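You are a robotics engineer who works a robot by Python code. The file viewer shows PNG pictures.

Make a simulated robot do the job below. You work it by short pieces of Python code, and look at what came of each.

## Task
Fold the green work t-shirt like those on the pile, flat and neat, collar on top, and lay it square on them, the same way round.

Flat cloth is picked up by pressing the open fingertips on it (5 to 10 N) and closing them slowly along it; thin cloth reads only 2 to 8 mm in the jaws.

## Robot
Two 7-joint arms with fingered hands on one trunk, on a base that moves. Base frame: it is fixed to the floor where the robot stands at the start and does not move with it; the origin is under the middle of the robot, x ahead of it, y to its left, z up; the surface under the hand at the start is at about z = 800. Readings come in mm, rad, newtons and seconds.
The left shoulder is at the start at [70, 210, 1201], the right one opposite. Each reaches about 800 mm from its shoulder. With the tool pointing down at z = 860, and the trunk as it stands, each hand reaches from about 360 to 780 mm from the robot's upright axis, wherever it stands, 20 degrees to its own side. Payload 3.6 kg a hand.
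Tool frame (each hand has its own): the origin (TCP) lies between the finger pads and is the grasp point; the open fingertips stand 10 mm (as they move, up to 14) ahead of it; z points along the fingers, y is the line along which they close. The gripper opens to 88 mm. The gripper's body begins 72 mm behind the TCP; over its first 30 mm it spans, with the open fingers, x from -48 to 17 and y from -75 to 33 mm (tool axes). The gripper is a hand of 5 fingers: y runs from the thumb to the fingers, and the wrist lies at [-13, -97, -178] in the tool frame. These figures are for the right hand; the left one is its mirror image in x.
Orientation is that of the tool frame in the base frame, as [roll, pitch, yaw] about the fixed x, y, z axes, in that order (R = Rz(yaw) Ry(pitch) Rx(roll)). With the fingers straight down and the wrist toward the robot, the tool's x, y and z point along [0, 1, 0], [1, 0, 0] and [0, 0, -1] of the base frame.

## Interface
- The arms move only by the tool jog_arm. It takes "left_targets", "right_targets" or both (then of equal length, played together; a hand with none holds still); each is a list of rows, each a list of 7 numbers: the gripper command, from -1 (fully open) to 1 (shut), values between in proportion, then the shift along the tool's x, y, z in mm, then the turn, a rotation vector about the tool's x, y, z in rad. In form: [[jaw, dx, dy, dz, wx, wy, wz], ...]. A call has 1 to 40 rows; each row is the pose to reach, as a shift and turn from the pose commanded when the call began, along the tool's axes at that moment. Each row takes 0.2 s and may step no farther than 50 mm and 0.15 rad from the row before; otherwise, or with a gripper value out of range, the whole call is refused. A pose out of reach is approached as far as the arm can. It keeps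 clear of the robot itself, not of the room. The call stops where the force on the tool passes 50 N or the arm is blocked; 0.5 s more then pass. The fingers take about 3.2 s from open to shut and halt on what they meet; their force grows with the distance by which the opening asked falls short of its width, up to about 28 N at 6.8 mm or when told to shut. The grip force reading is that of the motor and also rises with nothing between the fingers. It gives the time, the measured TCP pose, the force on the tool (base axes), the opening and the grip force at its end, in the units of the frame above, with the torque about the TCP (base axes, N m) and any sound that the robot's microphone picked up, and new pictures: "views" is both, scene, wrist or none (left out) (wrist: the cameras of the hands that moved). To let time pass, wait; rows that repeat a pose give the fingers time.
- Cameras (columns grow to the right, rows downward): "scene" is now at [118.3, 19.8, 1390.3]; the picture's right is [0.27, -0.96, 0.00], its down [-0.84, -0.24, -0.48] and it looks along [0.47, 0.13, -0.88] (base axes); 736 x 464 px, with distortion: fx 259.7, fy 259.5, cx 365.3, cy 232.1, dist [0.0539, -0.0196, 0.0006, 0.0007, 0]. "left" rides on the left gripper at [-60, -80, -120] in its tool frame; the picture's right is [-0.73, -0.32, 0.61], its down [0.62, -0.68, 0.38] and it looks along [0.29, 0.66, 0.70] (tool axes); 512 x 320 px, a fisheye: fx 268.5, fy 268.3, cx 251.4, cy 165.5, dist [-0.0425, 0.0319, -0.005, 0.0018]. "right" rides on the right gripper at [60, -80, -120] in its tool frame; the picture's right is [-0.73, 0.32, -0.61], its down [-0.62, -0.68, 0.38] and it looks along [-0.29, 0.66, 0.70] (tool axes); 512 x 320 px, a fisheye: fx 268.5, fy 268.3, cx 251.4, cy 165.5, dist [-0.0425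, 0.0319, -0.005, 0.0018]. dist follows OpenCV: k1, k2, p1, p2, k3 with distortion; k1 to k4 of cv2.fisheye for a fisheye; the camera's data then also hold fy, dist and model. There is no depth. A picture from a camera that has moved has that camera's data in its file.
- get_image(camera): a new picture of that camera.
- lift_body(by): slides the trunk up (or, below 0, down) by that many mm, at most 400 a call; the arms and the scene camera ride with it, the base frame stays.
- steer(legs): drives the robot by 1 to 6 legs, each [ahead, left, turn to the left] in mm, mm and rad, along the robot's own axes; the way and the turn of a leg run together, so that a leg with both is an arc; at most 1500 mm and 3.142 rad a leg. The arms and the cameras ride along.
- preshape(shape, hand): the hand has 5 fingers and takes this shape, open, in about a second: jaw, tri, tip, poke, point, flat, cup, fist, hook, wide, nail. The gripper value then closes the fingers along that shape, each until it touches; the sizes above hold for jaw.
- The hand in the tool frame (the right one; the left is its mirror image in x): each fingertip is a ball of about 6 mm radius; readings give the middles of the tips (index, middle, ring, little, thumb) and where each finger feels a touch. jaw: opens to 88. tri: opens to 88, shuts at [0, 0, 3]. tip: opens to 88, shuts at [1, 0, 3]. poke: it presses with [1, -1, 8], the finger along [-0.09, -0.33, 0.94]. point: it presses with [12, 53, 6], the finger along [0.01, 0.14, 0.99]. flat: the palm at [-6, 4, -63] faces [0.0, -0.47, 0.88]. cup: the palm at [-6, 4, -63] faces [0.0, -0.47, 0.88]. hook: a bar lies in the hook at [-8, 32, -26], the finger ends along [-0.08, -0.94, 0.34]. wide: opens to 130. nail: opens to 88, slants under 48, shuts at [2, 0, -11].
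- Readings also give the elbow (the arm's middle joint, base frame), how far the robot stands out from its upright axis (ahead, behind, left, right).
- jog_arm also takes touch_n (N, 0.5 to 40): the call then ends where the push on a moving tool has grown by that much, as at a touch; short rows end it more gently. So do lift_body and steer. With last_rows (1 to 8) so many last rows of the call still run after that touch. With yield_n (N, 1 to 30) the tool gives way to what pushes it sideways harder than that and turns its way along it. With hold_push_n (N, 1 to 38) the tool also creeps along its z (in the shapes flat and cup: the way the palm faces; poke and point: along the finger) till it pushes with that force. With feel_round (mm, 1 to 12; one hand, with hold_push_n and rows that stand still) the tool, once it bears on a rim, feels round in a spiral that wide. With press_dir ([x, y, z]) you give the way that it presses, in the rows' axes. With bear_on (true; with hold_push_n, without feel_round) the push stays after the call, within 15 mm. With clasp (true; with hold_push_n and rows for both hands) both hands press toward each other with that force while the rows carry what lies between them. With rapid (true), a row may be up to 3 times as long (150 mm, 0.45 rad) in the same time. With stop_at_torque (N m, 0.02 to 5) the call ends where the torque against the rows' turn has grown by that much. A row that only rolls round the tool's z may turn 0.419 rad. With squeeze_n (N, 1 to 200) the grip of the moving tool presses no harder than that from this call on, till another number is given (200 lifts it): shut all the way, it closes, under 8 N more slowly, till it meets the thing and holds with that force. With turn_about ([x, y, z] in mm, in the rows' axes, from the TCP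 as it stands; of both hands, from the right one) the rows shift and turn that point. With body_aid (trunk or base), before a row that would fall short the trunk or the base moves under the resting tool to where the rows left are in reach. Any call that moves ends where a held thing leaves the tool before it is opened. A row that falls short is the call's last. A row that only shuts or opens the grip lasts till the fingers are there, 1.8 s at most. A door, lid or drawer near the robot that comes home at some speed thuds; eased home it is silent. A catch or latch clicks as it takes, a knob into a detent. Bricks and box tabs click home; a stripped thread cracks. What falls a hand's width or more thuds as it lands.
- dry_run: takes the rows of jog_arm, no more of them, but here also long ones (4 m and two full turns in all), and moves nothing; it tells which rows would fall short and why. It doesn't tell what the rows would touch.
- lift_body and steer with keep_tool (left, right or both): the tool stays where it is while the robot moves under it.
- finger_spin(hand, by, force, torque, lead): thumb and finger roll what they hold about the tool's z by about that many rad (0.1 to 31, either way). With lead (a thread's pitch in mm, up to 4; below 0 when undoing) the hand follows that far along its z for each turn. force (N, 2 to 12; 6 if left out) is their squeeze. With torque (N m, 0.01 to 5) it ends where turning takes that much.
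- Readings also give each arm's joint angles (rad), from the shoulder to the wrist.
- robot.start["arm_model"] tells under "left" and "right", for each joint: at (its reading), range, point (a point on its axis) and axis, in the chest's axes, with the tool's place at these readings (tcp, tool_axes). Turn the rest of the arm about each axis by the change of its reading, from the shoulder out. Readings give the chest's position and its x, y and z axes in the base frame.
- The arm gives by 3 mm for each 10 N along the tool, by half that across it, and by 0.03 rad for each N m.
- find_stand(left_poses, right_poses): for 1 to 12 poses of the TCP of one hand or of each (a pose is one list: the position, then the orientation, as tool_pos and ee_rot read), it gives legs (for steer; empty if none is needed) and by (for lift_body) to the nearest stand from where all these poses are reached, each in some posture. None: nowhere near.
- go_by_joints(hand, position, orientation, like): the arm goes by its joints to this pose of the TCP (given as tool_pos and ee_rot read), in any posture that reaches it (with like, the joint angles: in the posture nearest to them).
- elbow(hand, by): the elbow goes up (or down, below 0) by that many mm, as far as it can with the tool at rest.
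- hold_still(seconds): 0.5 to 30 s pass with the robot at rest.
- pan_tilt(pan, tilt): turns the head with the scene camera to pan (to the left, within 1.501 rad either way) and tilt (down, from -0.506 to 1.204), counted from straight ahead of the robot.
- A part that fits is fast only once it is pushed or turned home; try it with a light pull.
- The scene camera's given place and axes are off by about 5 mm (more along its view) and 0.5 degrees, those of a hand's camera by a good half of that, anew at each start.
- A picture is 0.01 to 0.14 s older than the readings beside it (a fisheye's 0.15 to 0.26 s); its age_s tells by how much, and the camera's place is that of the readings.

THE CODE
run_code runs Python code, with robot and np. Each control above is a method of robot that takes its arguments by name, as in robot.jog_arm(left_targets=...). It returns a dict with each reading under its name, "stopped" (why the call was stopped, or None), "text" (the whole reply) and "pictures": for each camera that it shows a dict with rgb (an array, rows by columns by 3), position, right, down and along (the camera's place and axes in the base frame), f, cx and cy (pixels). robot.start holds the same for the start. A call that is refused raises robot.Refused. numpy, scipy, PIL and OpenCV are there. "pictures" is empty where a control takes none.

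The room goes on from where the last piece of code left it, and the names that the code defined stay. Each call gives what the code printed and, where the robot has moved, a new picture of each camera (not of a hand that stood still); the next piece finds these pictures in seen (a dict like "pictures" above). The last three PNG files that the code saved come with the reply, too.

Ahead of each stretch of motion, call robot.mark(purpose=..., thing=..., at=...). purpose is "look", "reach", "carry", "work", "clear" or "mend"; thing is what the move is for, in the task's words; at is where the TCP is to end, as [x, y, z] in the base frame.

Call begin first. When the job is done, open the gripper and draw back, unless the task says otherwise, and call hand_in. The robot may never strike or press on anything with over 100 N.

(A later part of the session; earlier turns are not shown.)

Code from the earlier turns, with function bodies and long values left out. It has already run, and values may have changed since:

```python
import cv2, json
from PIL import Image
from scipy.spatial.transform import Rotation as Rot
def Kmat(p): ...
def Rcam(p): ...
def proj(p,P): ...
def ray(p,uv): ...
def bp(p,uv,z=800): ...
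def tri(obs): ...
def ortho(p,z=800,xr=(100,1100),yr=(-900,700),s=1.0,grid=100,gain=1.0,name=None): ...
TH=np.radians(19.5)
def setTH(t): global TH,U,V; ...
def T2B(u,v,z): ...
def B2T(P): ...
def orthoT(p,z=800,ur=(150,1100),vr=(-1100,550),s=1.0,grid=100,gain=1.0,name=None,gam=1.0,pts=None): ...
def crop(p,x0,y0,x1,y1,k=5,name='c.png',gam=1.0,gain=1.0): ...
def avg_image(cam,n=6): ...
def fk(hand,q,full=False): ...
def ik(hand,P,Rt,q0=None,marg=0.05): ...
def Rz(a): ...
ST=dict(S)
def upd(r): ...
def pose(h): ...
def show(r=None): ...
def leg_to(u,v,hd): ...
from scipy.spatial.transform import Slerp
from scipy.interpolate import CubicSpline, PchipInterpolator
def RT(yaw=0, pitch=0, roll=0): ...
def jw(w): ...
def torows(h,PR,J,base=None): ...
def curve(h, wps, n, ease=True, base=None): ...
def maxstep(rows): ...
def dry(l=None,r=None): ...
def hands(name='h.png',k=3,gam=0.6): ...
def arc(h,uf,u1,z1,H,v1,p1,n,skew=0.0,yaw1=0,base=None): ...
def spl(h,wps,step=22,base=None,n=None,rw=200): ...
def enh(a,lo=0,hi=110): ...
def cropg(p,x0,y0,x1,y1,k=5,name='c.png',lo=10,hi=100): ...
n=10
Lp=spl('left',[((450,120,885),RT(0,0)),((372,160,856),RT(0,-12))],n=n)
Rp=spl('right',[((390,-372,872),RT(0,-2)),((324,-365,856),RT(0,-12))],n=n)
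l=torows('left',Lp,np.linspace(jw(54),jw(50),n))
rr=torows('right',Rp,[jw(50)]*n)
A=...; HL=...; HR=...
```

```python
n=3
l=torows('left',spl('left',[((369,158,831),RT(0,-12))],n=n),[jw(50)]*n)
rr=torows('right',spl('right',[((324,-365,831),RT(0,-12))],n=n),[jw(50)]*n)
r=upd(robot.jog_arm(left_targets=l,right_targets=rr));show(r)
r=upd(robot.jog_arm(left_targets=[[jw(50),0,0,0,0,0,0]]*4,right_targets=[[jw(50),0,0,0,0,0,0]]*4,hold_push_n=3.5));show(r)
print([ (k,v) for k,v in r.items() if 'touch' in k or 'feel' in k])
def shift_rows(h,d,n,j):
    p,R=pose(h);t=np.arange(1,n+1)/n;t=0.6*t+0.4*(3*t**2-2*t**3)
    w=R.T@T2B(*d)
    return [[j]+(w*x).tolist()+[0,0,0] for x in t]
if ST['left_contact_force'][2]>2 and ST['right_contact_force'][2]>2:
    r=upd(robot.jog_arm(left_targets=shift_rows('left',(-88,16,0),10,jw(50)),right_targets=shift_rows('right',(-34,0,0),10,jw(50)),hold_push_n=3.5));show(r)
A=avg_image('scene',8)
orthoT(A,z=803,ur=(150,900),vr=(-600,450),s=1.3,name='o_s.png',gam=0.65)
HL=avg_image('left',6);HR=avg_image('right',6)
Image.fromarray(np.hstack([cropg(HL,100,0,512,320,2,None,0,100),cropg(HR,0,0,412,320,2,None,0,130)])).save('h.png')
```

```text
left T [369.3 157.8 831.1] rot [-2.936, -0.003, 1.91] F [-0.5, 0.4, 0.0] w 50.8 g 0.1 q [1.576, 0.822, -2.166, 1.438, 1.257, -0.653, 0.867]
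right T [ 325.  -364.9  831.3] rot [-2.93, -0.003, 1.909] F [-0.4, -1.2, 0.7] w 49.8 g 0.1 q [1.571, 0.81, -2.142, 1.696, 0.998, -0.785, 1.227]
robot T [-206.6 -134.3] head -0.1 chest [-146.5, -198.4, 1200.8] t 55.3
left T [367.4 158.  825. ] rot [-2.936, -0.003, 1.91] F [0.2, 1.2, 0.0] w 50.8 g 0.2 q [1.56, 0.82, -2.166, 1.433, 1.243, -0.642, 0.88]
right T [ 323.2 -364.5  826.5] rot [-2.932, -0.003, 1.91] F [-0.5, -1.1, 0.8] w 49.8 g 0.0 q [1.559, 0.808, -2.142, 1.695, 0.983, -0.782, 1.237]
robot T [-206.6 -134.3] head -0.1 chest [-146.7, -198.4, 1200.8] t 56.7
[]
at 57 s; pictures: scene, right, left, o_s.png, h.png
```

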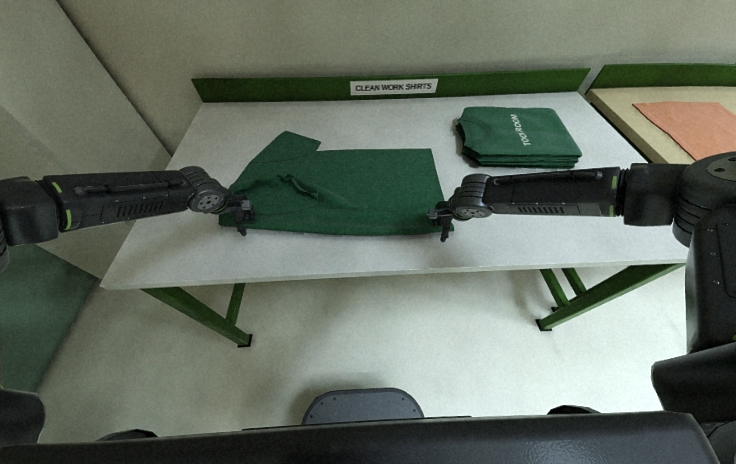

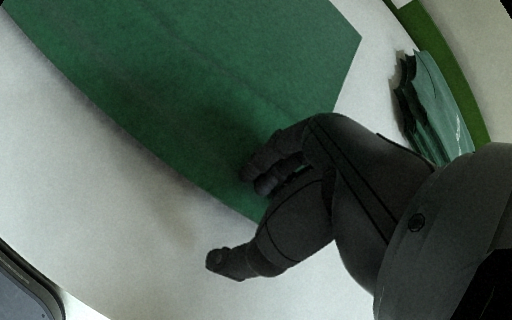

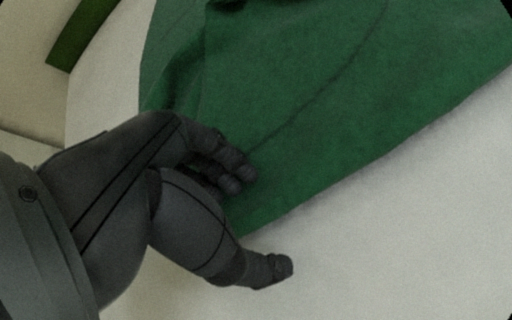

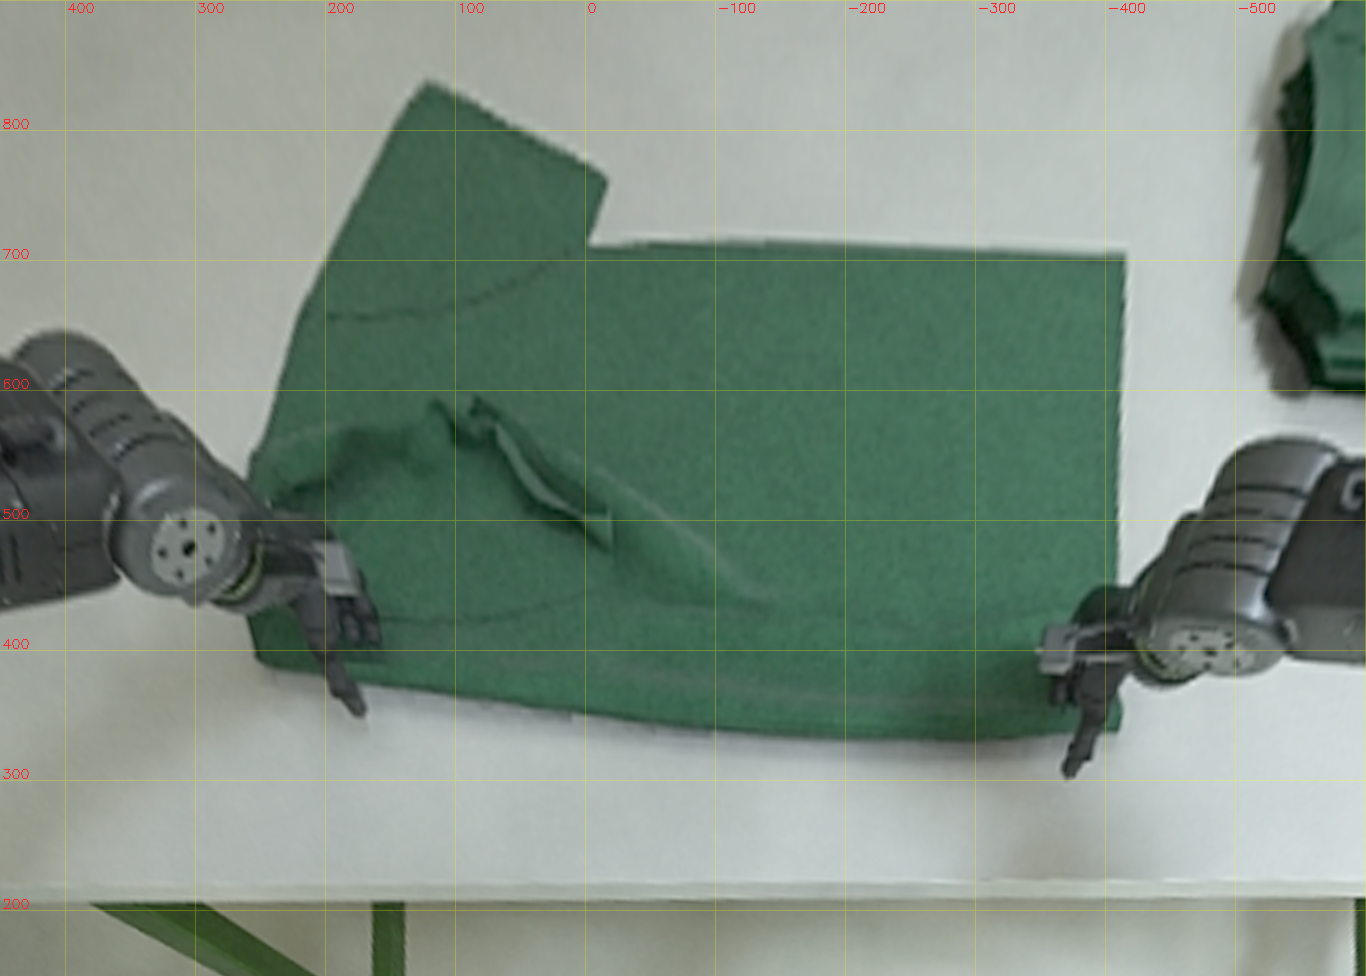

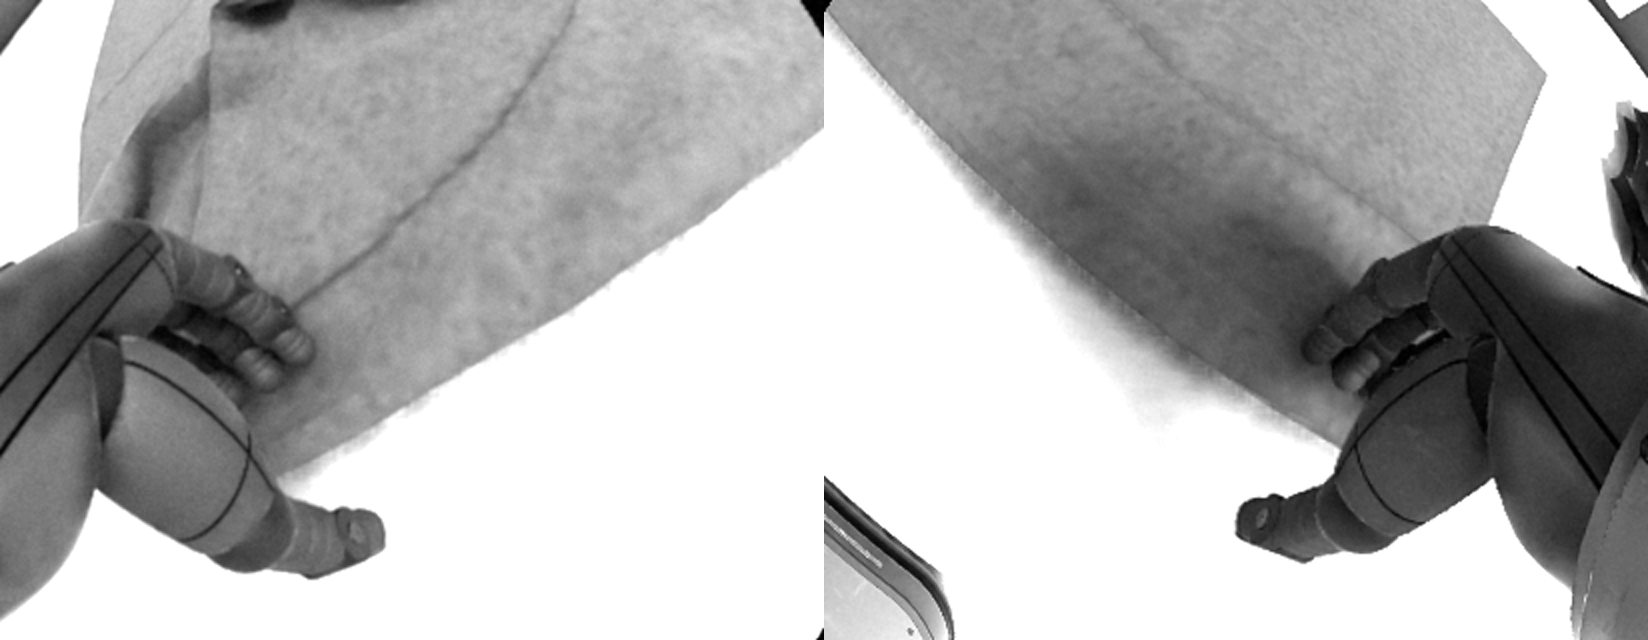

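```python
r=upd(robot.jog_arm(left_targets=[[jw(50),0,0,2,0,0,0]]*6,right_targets=[[jw(50),0,0,3,0,0,0]]*6,hold_push_n=4));show(r)
if ST['left_contact_force'][2]>2 and ST['right_contact_force'][2]>2:
    r=upd(robot.jog_arm(left_targets=shift_rows('left',(-86,16,0),10,jw(50)),right_targets=shift_rows('right',(-32,0,0),10,jw(50)),hold_push_n=4));show(r)
def look(z=803,ur=(150,900),vr=(-600,450),s=1.3,hand=True):
    global A,HL,HR
    A=avg_image('scene',8)
    orthoT(A,z=z,ur=ur,vr=vr,s=s,name='o_s.png',gam=0.65)
    if hand:
        HL=avg_image('left',5);HR=avg_image('right',5)
        Image.fromarray(np.hstack([cropg(HL,100,0,512,320,2,None,0,110),cropg(HR,0,0,412,320,2,None,0,140)])).save('h.png')
look()
```

```text
left T [367.1 157.9 820.3] rot [-2.941, -0.005, 1.91] F [0.7, 1.2, 3.4] w 50.2 g 0.0 q [1.548, 0.817, -2.164, 1.426, 1.227, -0.632, 0.89]
right T [ 321.9 -365.2  820.2] rot [-2.934, -0.003, 1.91] F [-0.1, -0.4, 3.0] w 50.2 g 0.1 q [1.541, 0.805, -2.14, 1.688, 0.965, -0.773, 1.248]
robot T [-206.6 -134.3] head -0.1 chest [-147.2, -198.8, 1200.8] t 58.1
left T [280.6 173.9 821.1] rot [-2.937, -0.003, 1.911] F [1.2, 0.6, 2.0] w 50.2 g 0.0 q [1.559, 1.079, -2.171, 1.796, 0.929, -0.71, 1.091]
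right T [ 290.7 -365.2  820.5] rot [-2.934, -0.003, 1.91] F [0.1, 0.2, 1.5] w 50.5 g 0.1 q [1.532, 0.876, -2.136, 1.819, 0.866, -0.824, 1.328]
robot T [-206.6 -134.3] head -0.1 chest [-147.4, -198.7, 1200.8] t 60.7
at 61 s; pictures: scene, right, left, o_s.png, h.png
```

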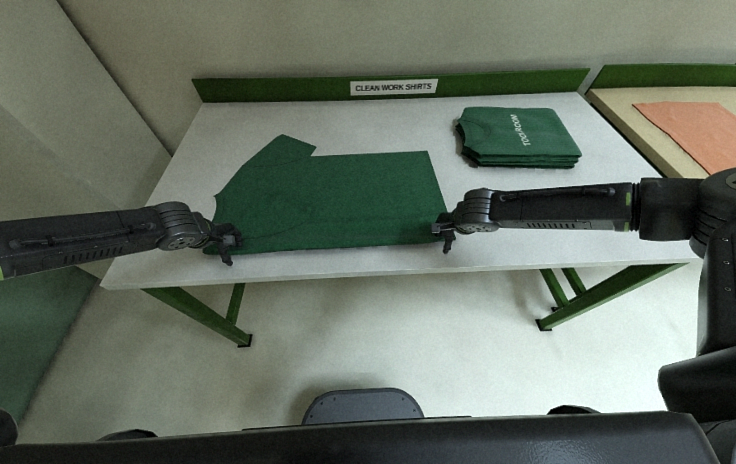

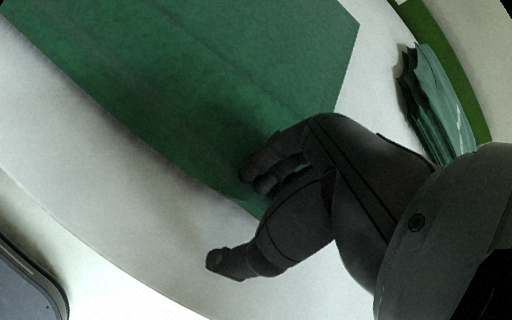

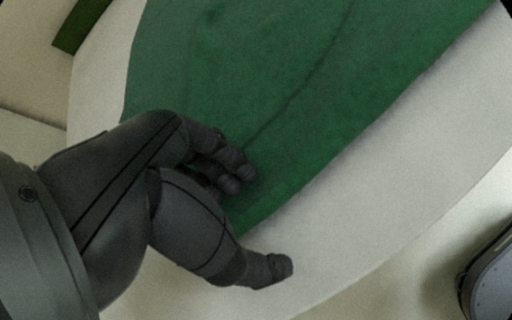

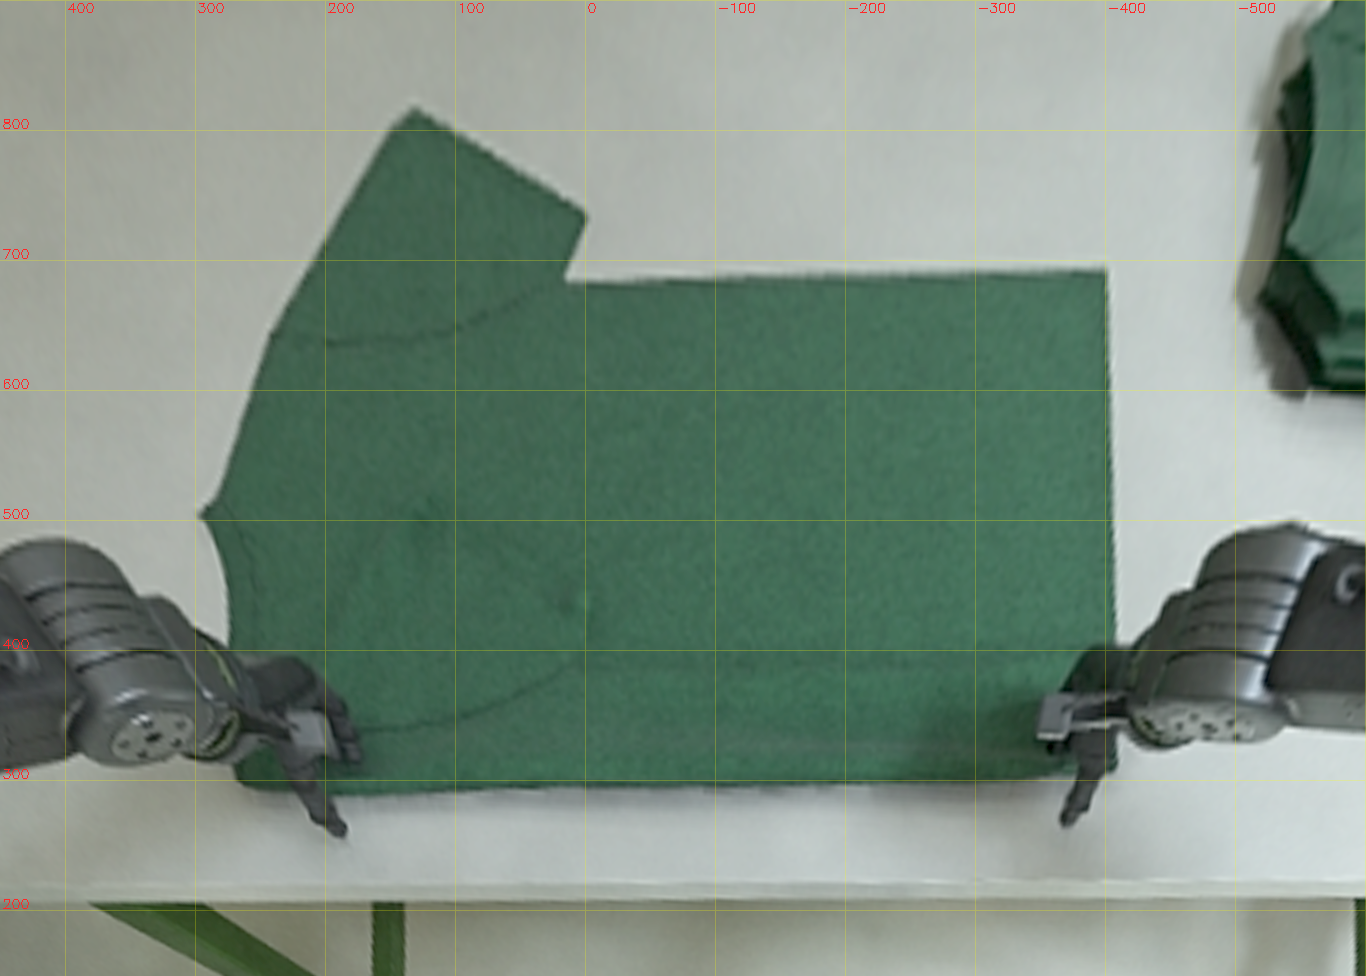

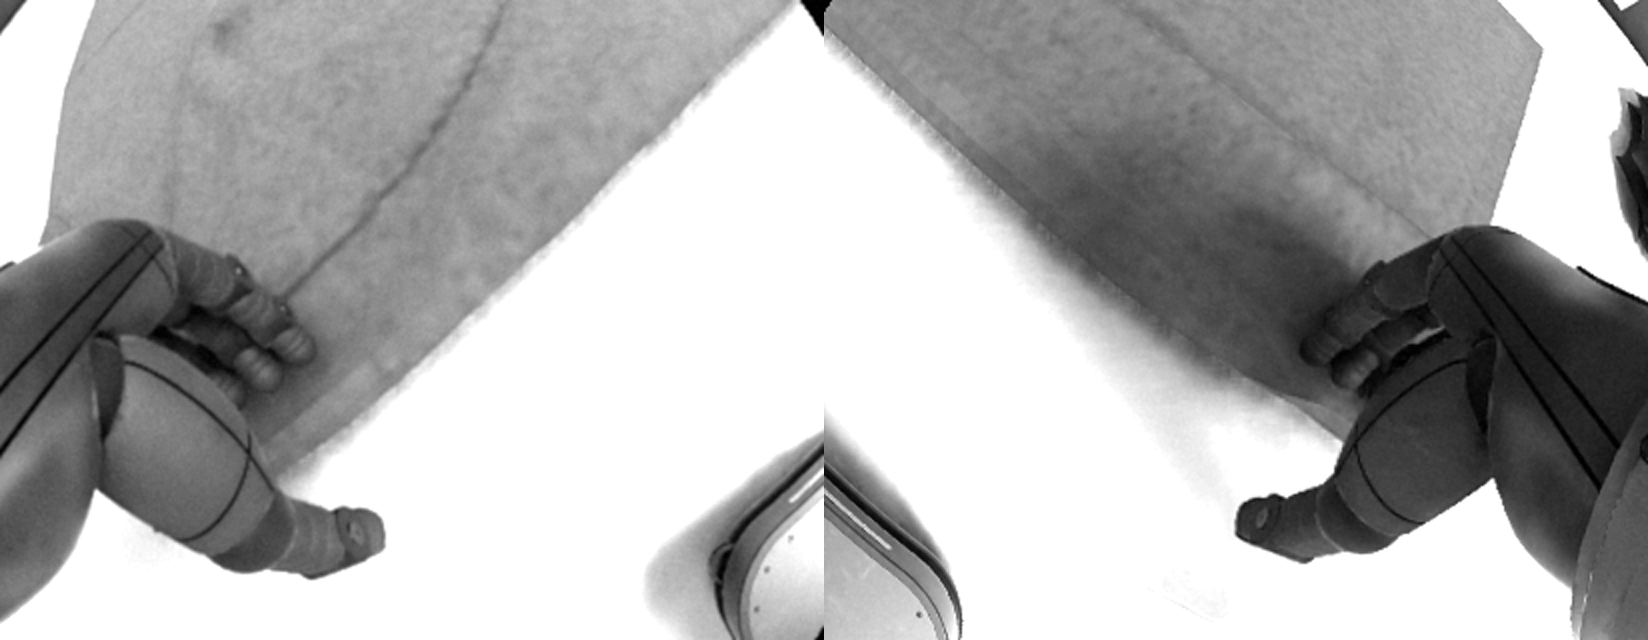

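```python
def P6(u,v,z,R): return T2B(u,v,z).tolist()+Rot.from_matrix(R).as_euler('xyz').tolist()
def apply_legs(legs):
    x,y,a=ST['robot x, y, heading'];p=np.array([x,y,0.])
    for f,s_,t in legs:
        M=np.eye(2) if abs(t)<1e-6 else np.array([[np.sin(t),-(1-np.cos(t))],[1-np.cos(t),np.sin(t)]])/t
        p=p+Rz(a)@np.r_[M@[f,s_],0];a+=t
    return B2T(p)[:2].round(),round(np.degrees(a-TH),1)
def fs(lp=None,rp=None):
    kw={}
    if lp:kw['left_poses']=lp
    if rp:kw['right_poses']=rp
    r=robot.find_stand(**kw);print(r['text'])
    if r.get('legs'):print(apply_legs(r['legs']))
    return r
fs([P6(783,123,811,RT())],[P6(670,-372,811,RT())])
fs([P6(783,123,811,RT()),P6(390,123,828,RT(0,15))],[P6(670,-372,811,RT()),P6(517,-372,828,RT(0,40))])
fs([P6(860,0,811,RT())],[P6(860,-400,811,RT())])
fs([P6(805,-845,872,RT(-90))],[P6(605,-865,872,RT(-90))])
fs([P6(805,-845,872,RT(-65))],[P6(605,-865,872,RT(-65))]);
```

```text
legs: [[375.0, 0.0, 0.0]]
by: -100.0
(array([ 168., -135.]), np.float64(-0.1))
legs: [[450.0, 0.0, 0.0]]
by: 0.0
(array([ 243., -135.]), np.float64(-0.1))
legs: [[450.0, 0.0, 0.0]]
by: -100.0
(array([ 243., -135.]), np.float64(-0.1))
legs: [[450.0, -600.0, 0.0]]
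by: -100.0
(array([ 243., -735.]), np.float64(-0.1))
legs: [[375.0, -600.0, 0.0], [0.0, 0.0, -0.524]]
by: -100.0
(array([ 168., -735.]), np.float64(-30.1))
at 61 s; pictures: scene
```

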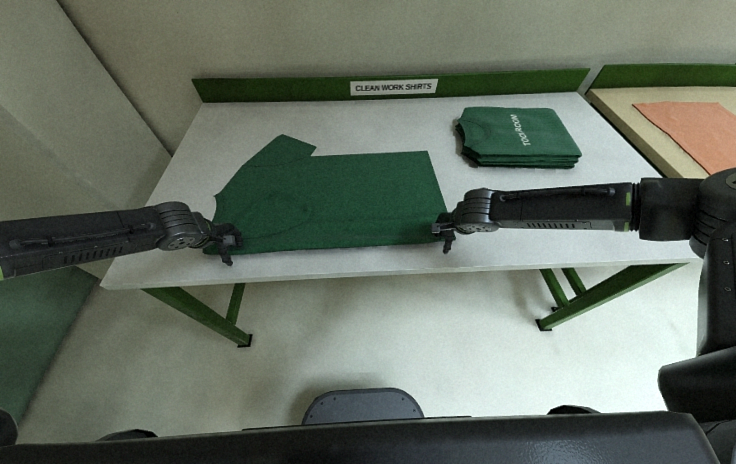

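```python
for u in (900,960,1020,1200):
    print(u);fs([P6(u,0,900,RT())],[P6(u,-400,900,RT())])
print('low');fs([P6(800,0,300,RT())],[P6(800,-400,300,RT())]);
A=avg_image('scene',8)
crop(A,60,340,700,464,2,'c.png',gam=0.5)
crop(HL,380,150,512,320,5,'c2.png',gam=0.5)
```

```text
900
legs: [[450.0, -75.0, 0.0]]
by: -100.0
(array([ 243., -210.]), np.float64(-0.1))
960
legs: [[450.0, -75.0, 0.0]]
by: -100.0
(array([ 243., -210.]), np.float64(-0.1))
1020
legs: None
by: None
1200
legs: None
by: None
low
legs: None
by: None
at 61 s; pictures: scene, c.png, c2.png
```

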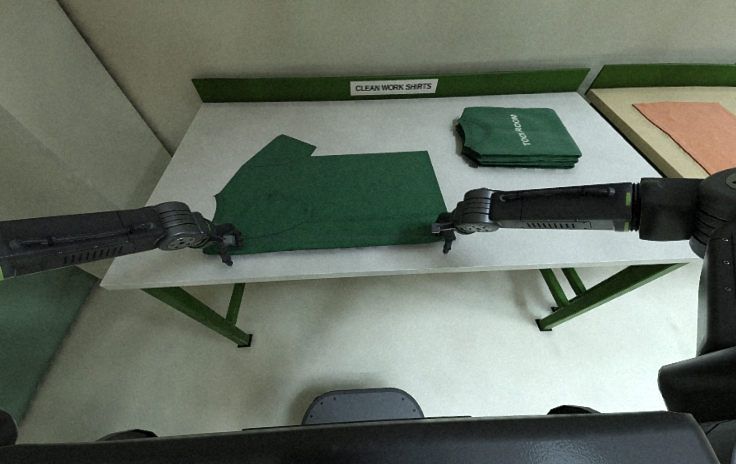

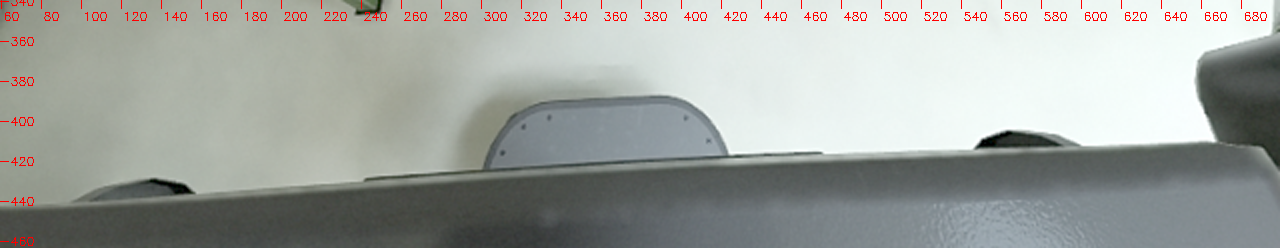

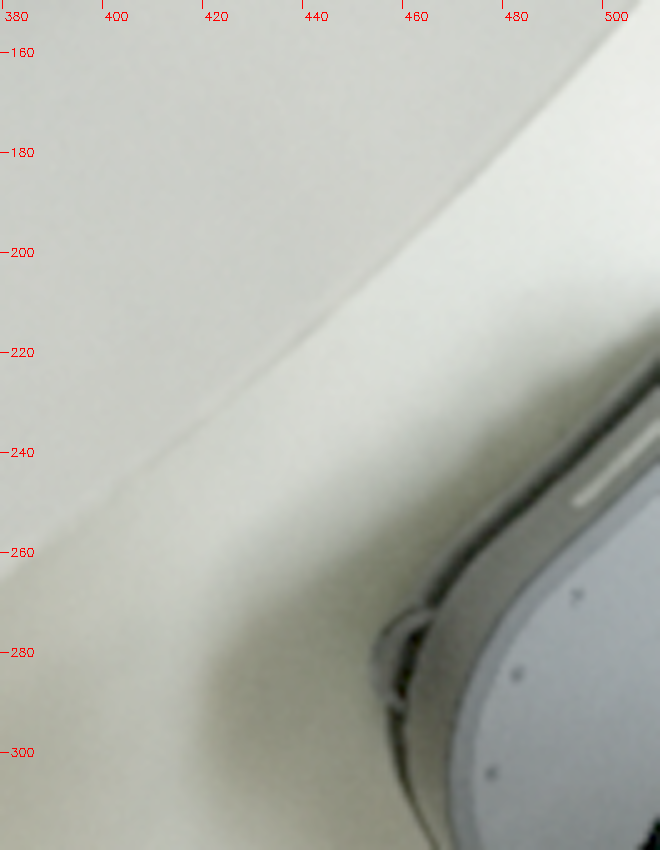

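```python
n=12
Lp=spl('left',[((284,172,852),RT(0,-10)),((380,150,882),RT(0,-3)),((495,123,870),RT(0,1))],n=n)
Rp=spl('right',[((293,-366,850),RT(0,-10)),((335,-369,875),RT(0,-3)),((385,-372,870),RT(0,1))],n=n)
l=torows('left',Lp,np.linspace(jw(50),jw(30),n));rr=torows('right',Rp,np.linspace(jw(50),jw(28),n))
print(maxstep(l),maxstep(rr))
if dry(l,rr):
    robot.mark(purpose='reach',thing='far sleeve and far hem corner of the green t-shirt',at=T2B(783,123,812).tolist())
    r=upd(robot.jog_arm(left_targets=l,right_targets=rr));show(r)
    r=upd(robot.steer(legs=[[282,0,0]]));show(r)
    A=avg_image('scene',8)
    orthoT(A,z=803,ur=(200,900),vr=(-600,450),s=1.3,name='o_s.png',gam=0.65)
    HL=avg_image('left',5);HR=avg_image('right',5)
    a=orthoT(HL,z=803,ur=(600,900),vr=(-50,250),s=2,grid=50,gam=0.7)
    b=orthoT(HR,z=803,ur=(500,800),vr=(-500,-200),s=2,grid=50,gam=0.7)
    Image.fromarray(np.hstack([a,b])).save('o_h.png')
```

```text
(np.float64(29.5), np.float64(0.03)) (np.float64(15.2), np.float64(0.032))
every row is in reach
left T [495.7 122.5 869.4] rot [3.131, 0.007, 1.909] F [-0.2, 0.4, -0.1] w 29.4 g 0.0 q [1.487, 0.552, -2.005, 0.967, 1.361, -0.555, 0.686]
right T [ 384.4 -371.7  869.4] rot [3.126, -0.003, 1.913] F [0.0, 0.1, -0.3] w 29.0 g 0.1 q [1.566, 0.829, -2.054, 1.656, 0.784, -0.747, 1.309]
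robot T [-206.6 -134.3] head -0.1 chest [-146.1, -198.7, 1199.5] t 63.7
left T [774.  123.  869.7] rot [3.129, 0.007, 1.909] F [0.2, 0.6, 0.4] w 29.7 g 0.0 q [1.487, 0.552, -2.007, 0.969, 1.358, -0.553, 0.689]
right T [ 663.  -371.8  869.6] rot [3.124, -0.004, 1.911] F [0.0, 0.5, -0.5] w 29.0 g 0.1 q [1.564, 0.827, -2.054, 1.655, 0.782, -0.747, 1.311]
robot T [  69.2 -138.7] head 0.1 chest [116.1, -105.7, 1199.5] t 66.7
at 67 s; pictures: scene, right, left, o_s.png, o_h.png
```

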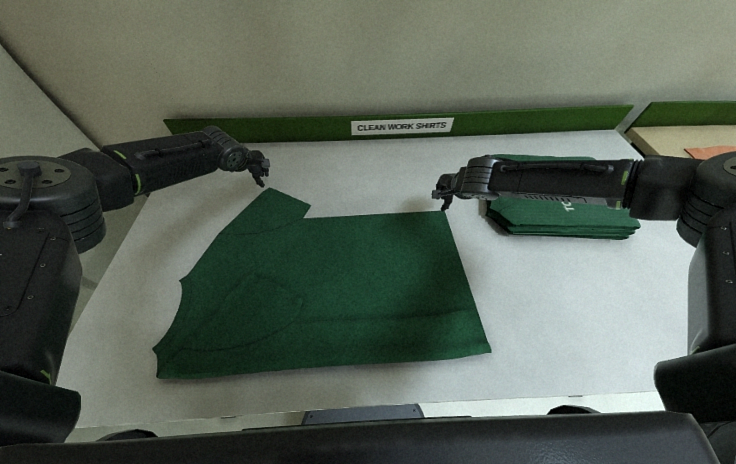

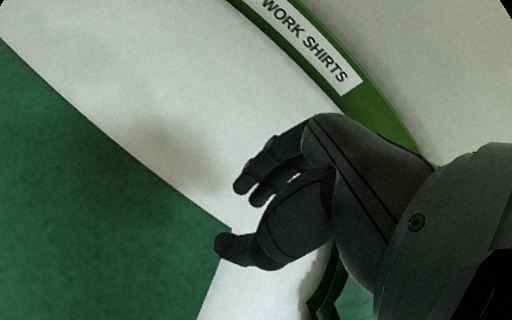

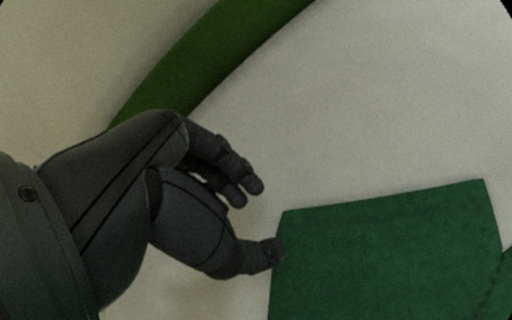

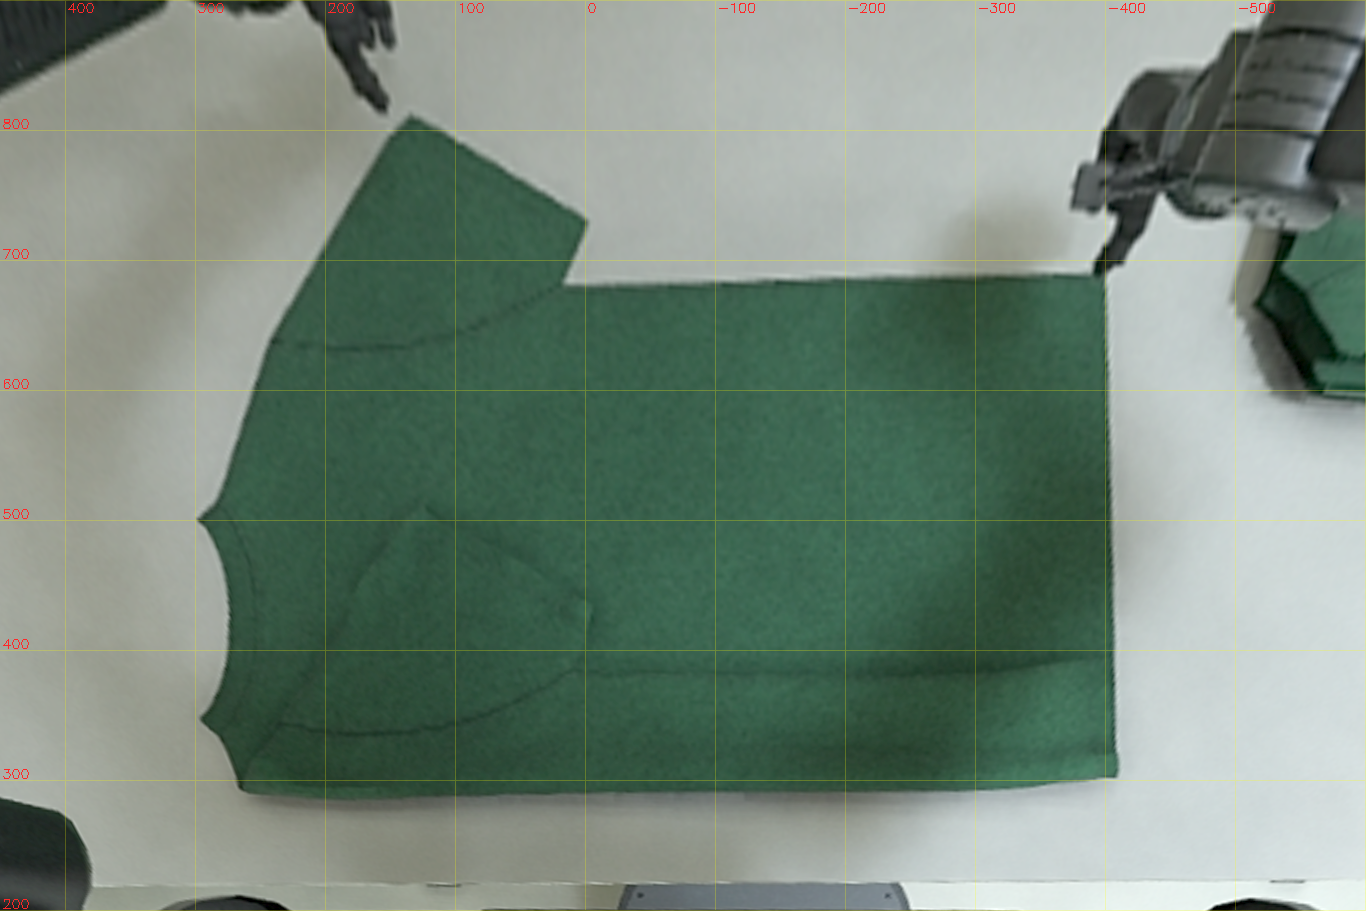

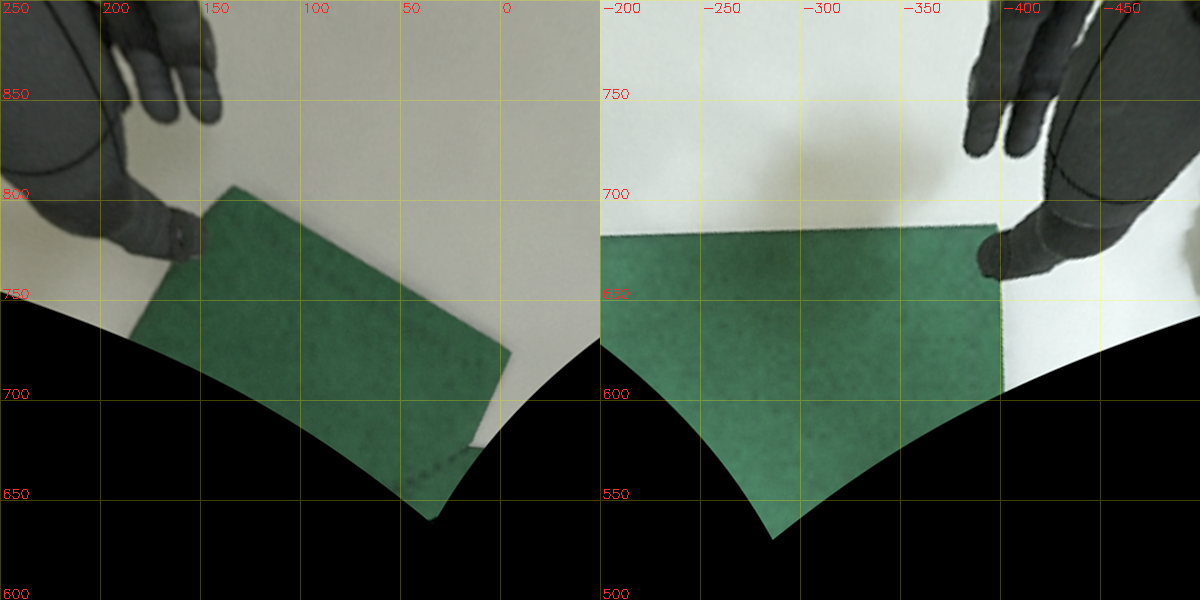

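```python
def press_pinch(wl,wr,F=7,n0=5,n=8,dz=2):
    r=upd(robot.jog_arm(left_targets=[[jw(wl),0,0,dz,0,0,0]]*n0,right_targets=[[jw(wr),0,0,dz,0,0,0]]*n0,hold_push_n=F));show(r)
    if min(ST['left_contact_force'][2],ST['right_contact_force'][2])<4.5:
        print('not pressed yet');return False
    l=[[float(j),0,0,0,0,0,0] for j in np.linspace(jw(wl),1,n+1)[1:]]+[[1,0,0,0,0,0,0]]
    rr=[[float(j),0,0,0,0,0,0] for j in np.linspace(jw(wr),1,n+1)[1:]]+[[1,0,0,0,0,0,0]]
    r=upd(robot.jog_arm(left_targets=l,right_targets=rr,hold_push_n=F));show(r)
    return True
n=5
l=torows('left',spl('left',[((773,125,817),RT(0,2))],n=n),[jw(30)]*n)
rr=torows('right',spl('right',[((663,-370,817),RT(0,1.5))],n=n),[jw(29)]*n)
if dry(l,rr):
    r=upd(robot.jog_arm(left_targets=l,right_targets=rr));show(r)
    robot.mark(purpose='work',thing='pinch the far sleeve and far hem corner of the green t-shirt',at=T2B(773,125,811).tolist())
    press_pinch(30,29)
    look(ur=(200,900),hand=False);HL,HR=hands()
```

```text
every row is in reach
left T [773.6 124.6 816.3] rot [3.11, 0.002, 1.908] F [-0.4, 0.4, 0.1] w 29.7 g 0.1 q [1.361, 0.494, -1.99, 0.838, 1.318, -0.454, 0.688]
right T [ 663.3 -369.7  816.5] rot [3.119, -0.004, 1.911] F [0.2, 0.2, 0.1] w 30.4 g 0.1 q [1.421, 0.777, -2.025, 1.553, 0.648, -0.689, 1.391]
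robot T [  69.3 -138.7] head 0.1 chest [116.7, -105.6, 1199.5] t 68.2
left T [772.8 125.2 812.4] rot [3.112, 0.002, 1.911] F [0.6, 0.2, 7.6] w 29.7 g 0.1 q [1.34, 0.476, -1.976, 0.798, 1.346, -0.449, 0.648]
right T [ 663.  -369.4  811.5] rot [3.121, -0.005, 1.911] F [-0.6, -0.3, 9.3] w 29.7 g 0.1 q [1.405, 0.764, -2.023, 1.527, 0.651, -0.677, 1.386]
robot T [  69.2 -138.8] head 0.1 chest [114.0, -106.6, 1199.7] t 69.6
STOPPED stopped in row 5 (left hand): the held thing left the tool; the commanded pose is now the measured one
left T [774.3 125.7 811.6] rot [3.11, 0.002, 1.909] F [-0.4, 0.2, 4.7] w 9.9 g 0.0 q [1.339, 0.478, -1.972, 0.798, 1.339, -0.447, 0.651]
right T [ 663.9 -369.4  810.1] rot [3.117, -0.003, 1.911] F [-0.9, 0.6, 2.9] w 8.9 g 16.9 q [1.398, 0.768, -2.016, 1.531, 0.635, -0.679, 1.395]
robot T [  69.3 -138.7] head 0.1 chest [115.5, -106.0, 1199.5] t 73.0
at 74 s; pictures: scene, right, left, o_s.png, h.png
```

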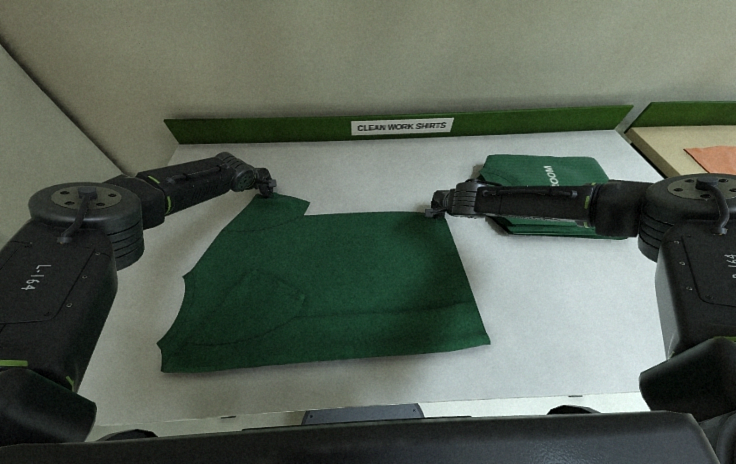

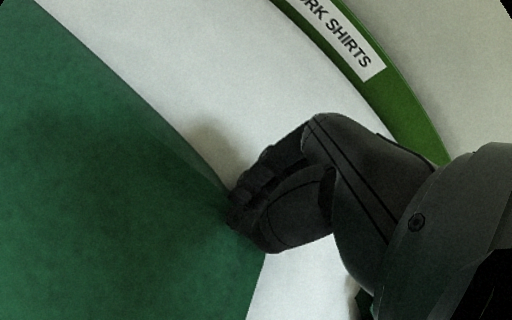

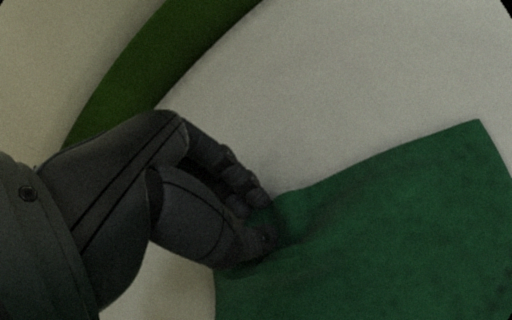

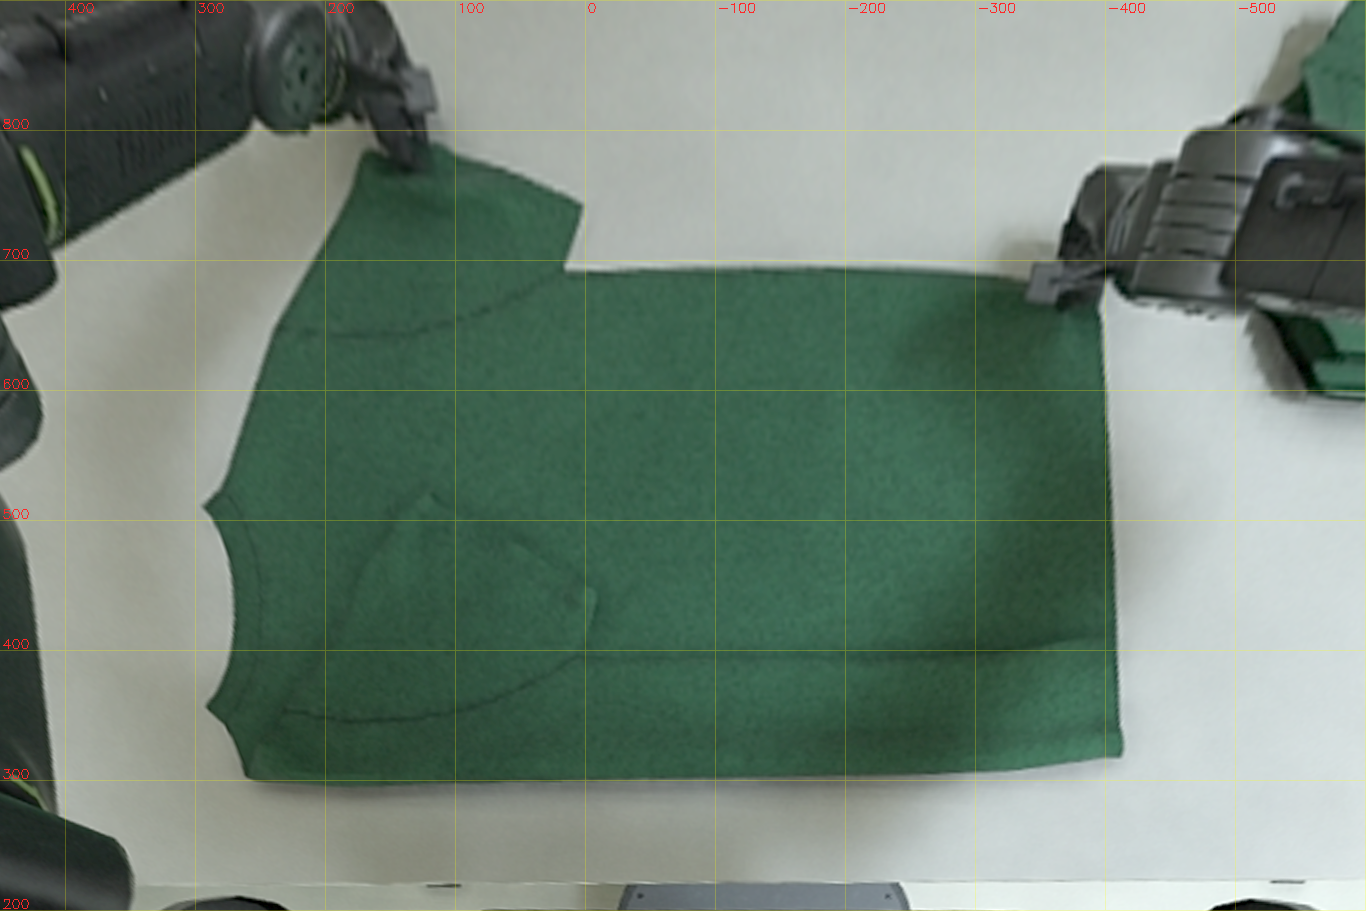

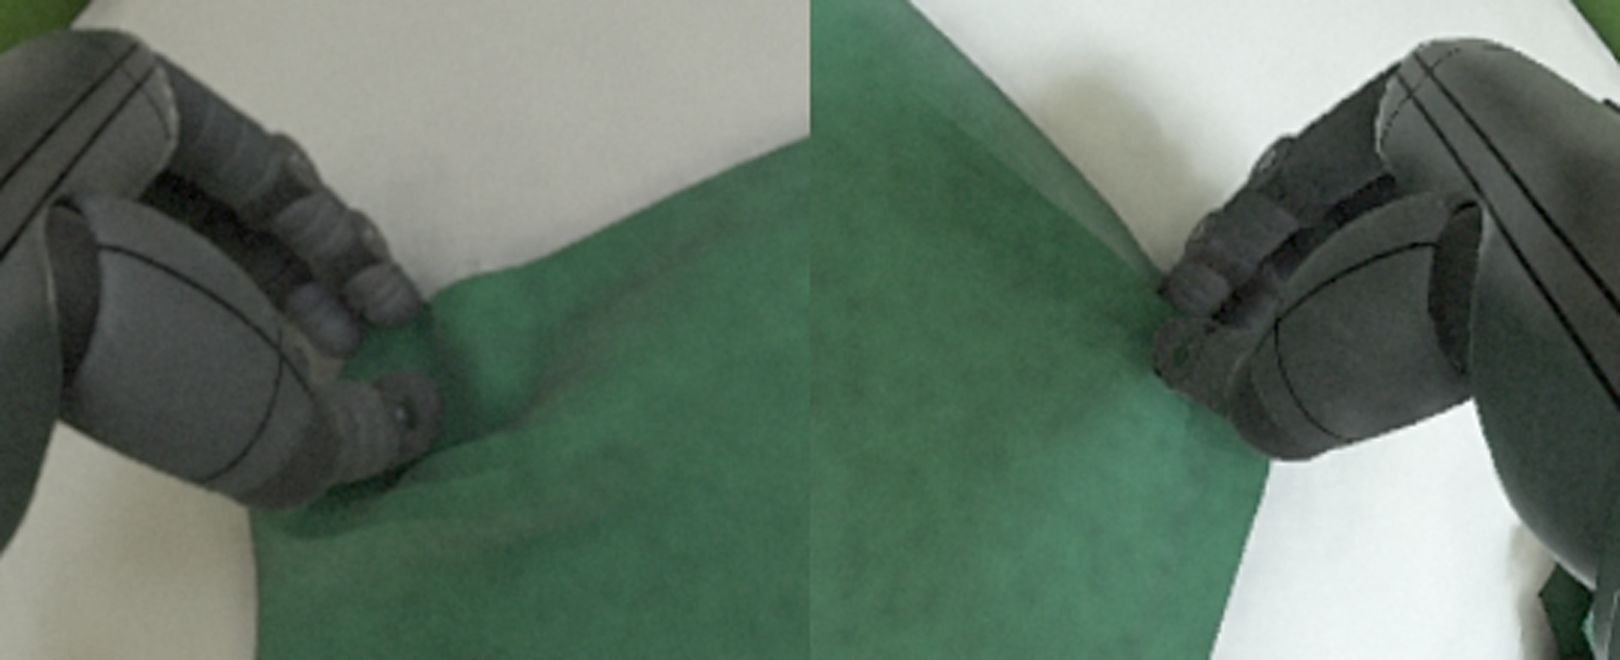

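```python
r=upd(robot.jog_arm(right_targets=[[0.88,0,0,0,0,0,0],[0.94,0,0,0,0,0,0],[1,0,0,0,0,0,0],[1,0,0,0,0,0,0]],hold_push_n=6));show(r)
robot.mark(purpose='mend',thing='grip the far sleeve of the green t-shirt again',at=T2B(772,122,812).tolist())
n=6
l=torows('left',spl('left',[((774,125,828),RT(0,2)),((772,123,834),RT(0,2))],n=n),[jw(10),jw(14),jw(24),jw(34),jw(44),jw(46)])
r=upd(robot.jog_arm(left_targets=l));show(r)
HL,HR=hands()
orthoT(HL,z=803,ur=(600,900),vr=(-50,250),s=2.5,grid=50,gam=0.7,name='o_h.png');
```

```text
left T [773.7 125.8 811.9] rot [3.11, 0.002, 1.911] F [0.6, 0.6, 4.9] w 13.5 g 0.0 q [1.339, 0.476, -1.97, 0.796, 1.34, -0.449, 0.648]
right T [ 663.3 -368.7  810.7] rot [3.115, -0.005, 1.913] F [-2.0, 0.2, 6.2] w 1.7 g 27.5 q [1.396, 0.768, -2.014, 1.531, 0.634, -0.679, 1.395]
robot T [  69.2 -138.6] head 0.1 chest [114.6, -105.9, 1199.6] t 75.1
left T [772.4 122.7 831.6] rot [3.101, 0.002, 1.909] F [0.2, 0.8, -0.5] w 44.6 g 0.1 q [1.391, 0.522, -1.981, 0.904, 1.258, -0.482, 0.745]
right T [ 663.7 -369.   810.7] rot [3.115, -0.004, 1.913] F [-1.6, -0.2, 6.5] w 1.0 g 28.3 q [1.396, 0.77, -2.014, 1.532, 0.634, -0.681, 1.395]
robot T [  69.3 -138.7] head 0.1 chest [115.2, -105.6, 1199.5] t 77.2
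at 77 s; pictures: scene, right, left, h.png, o_h.png
```

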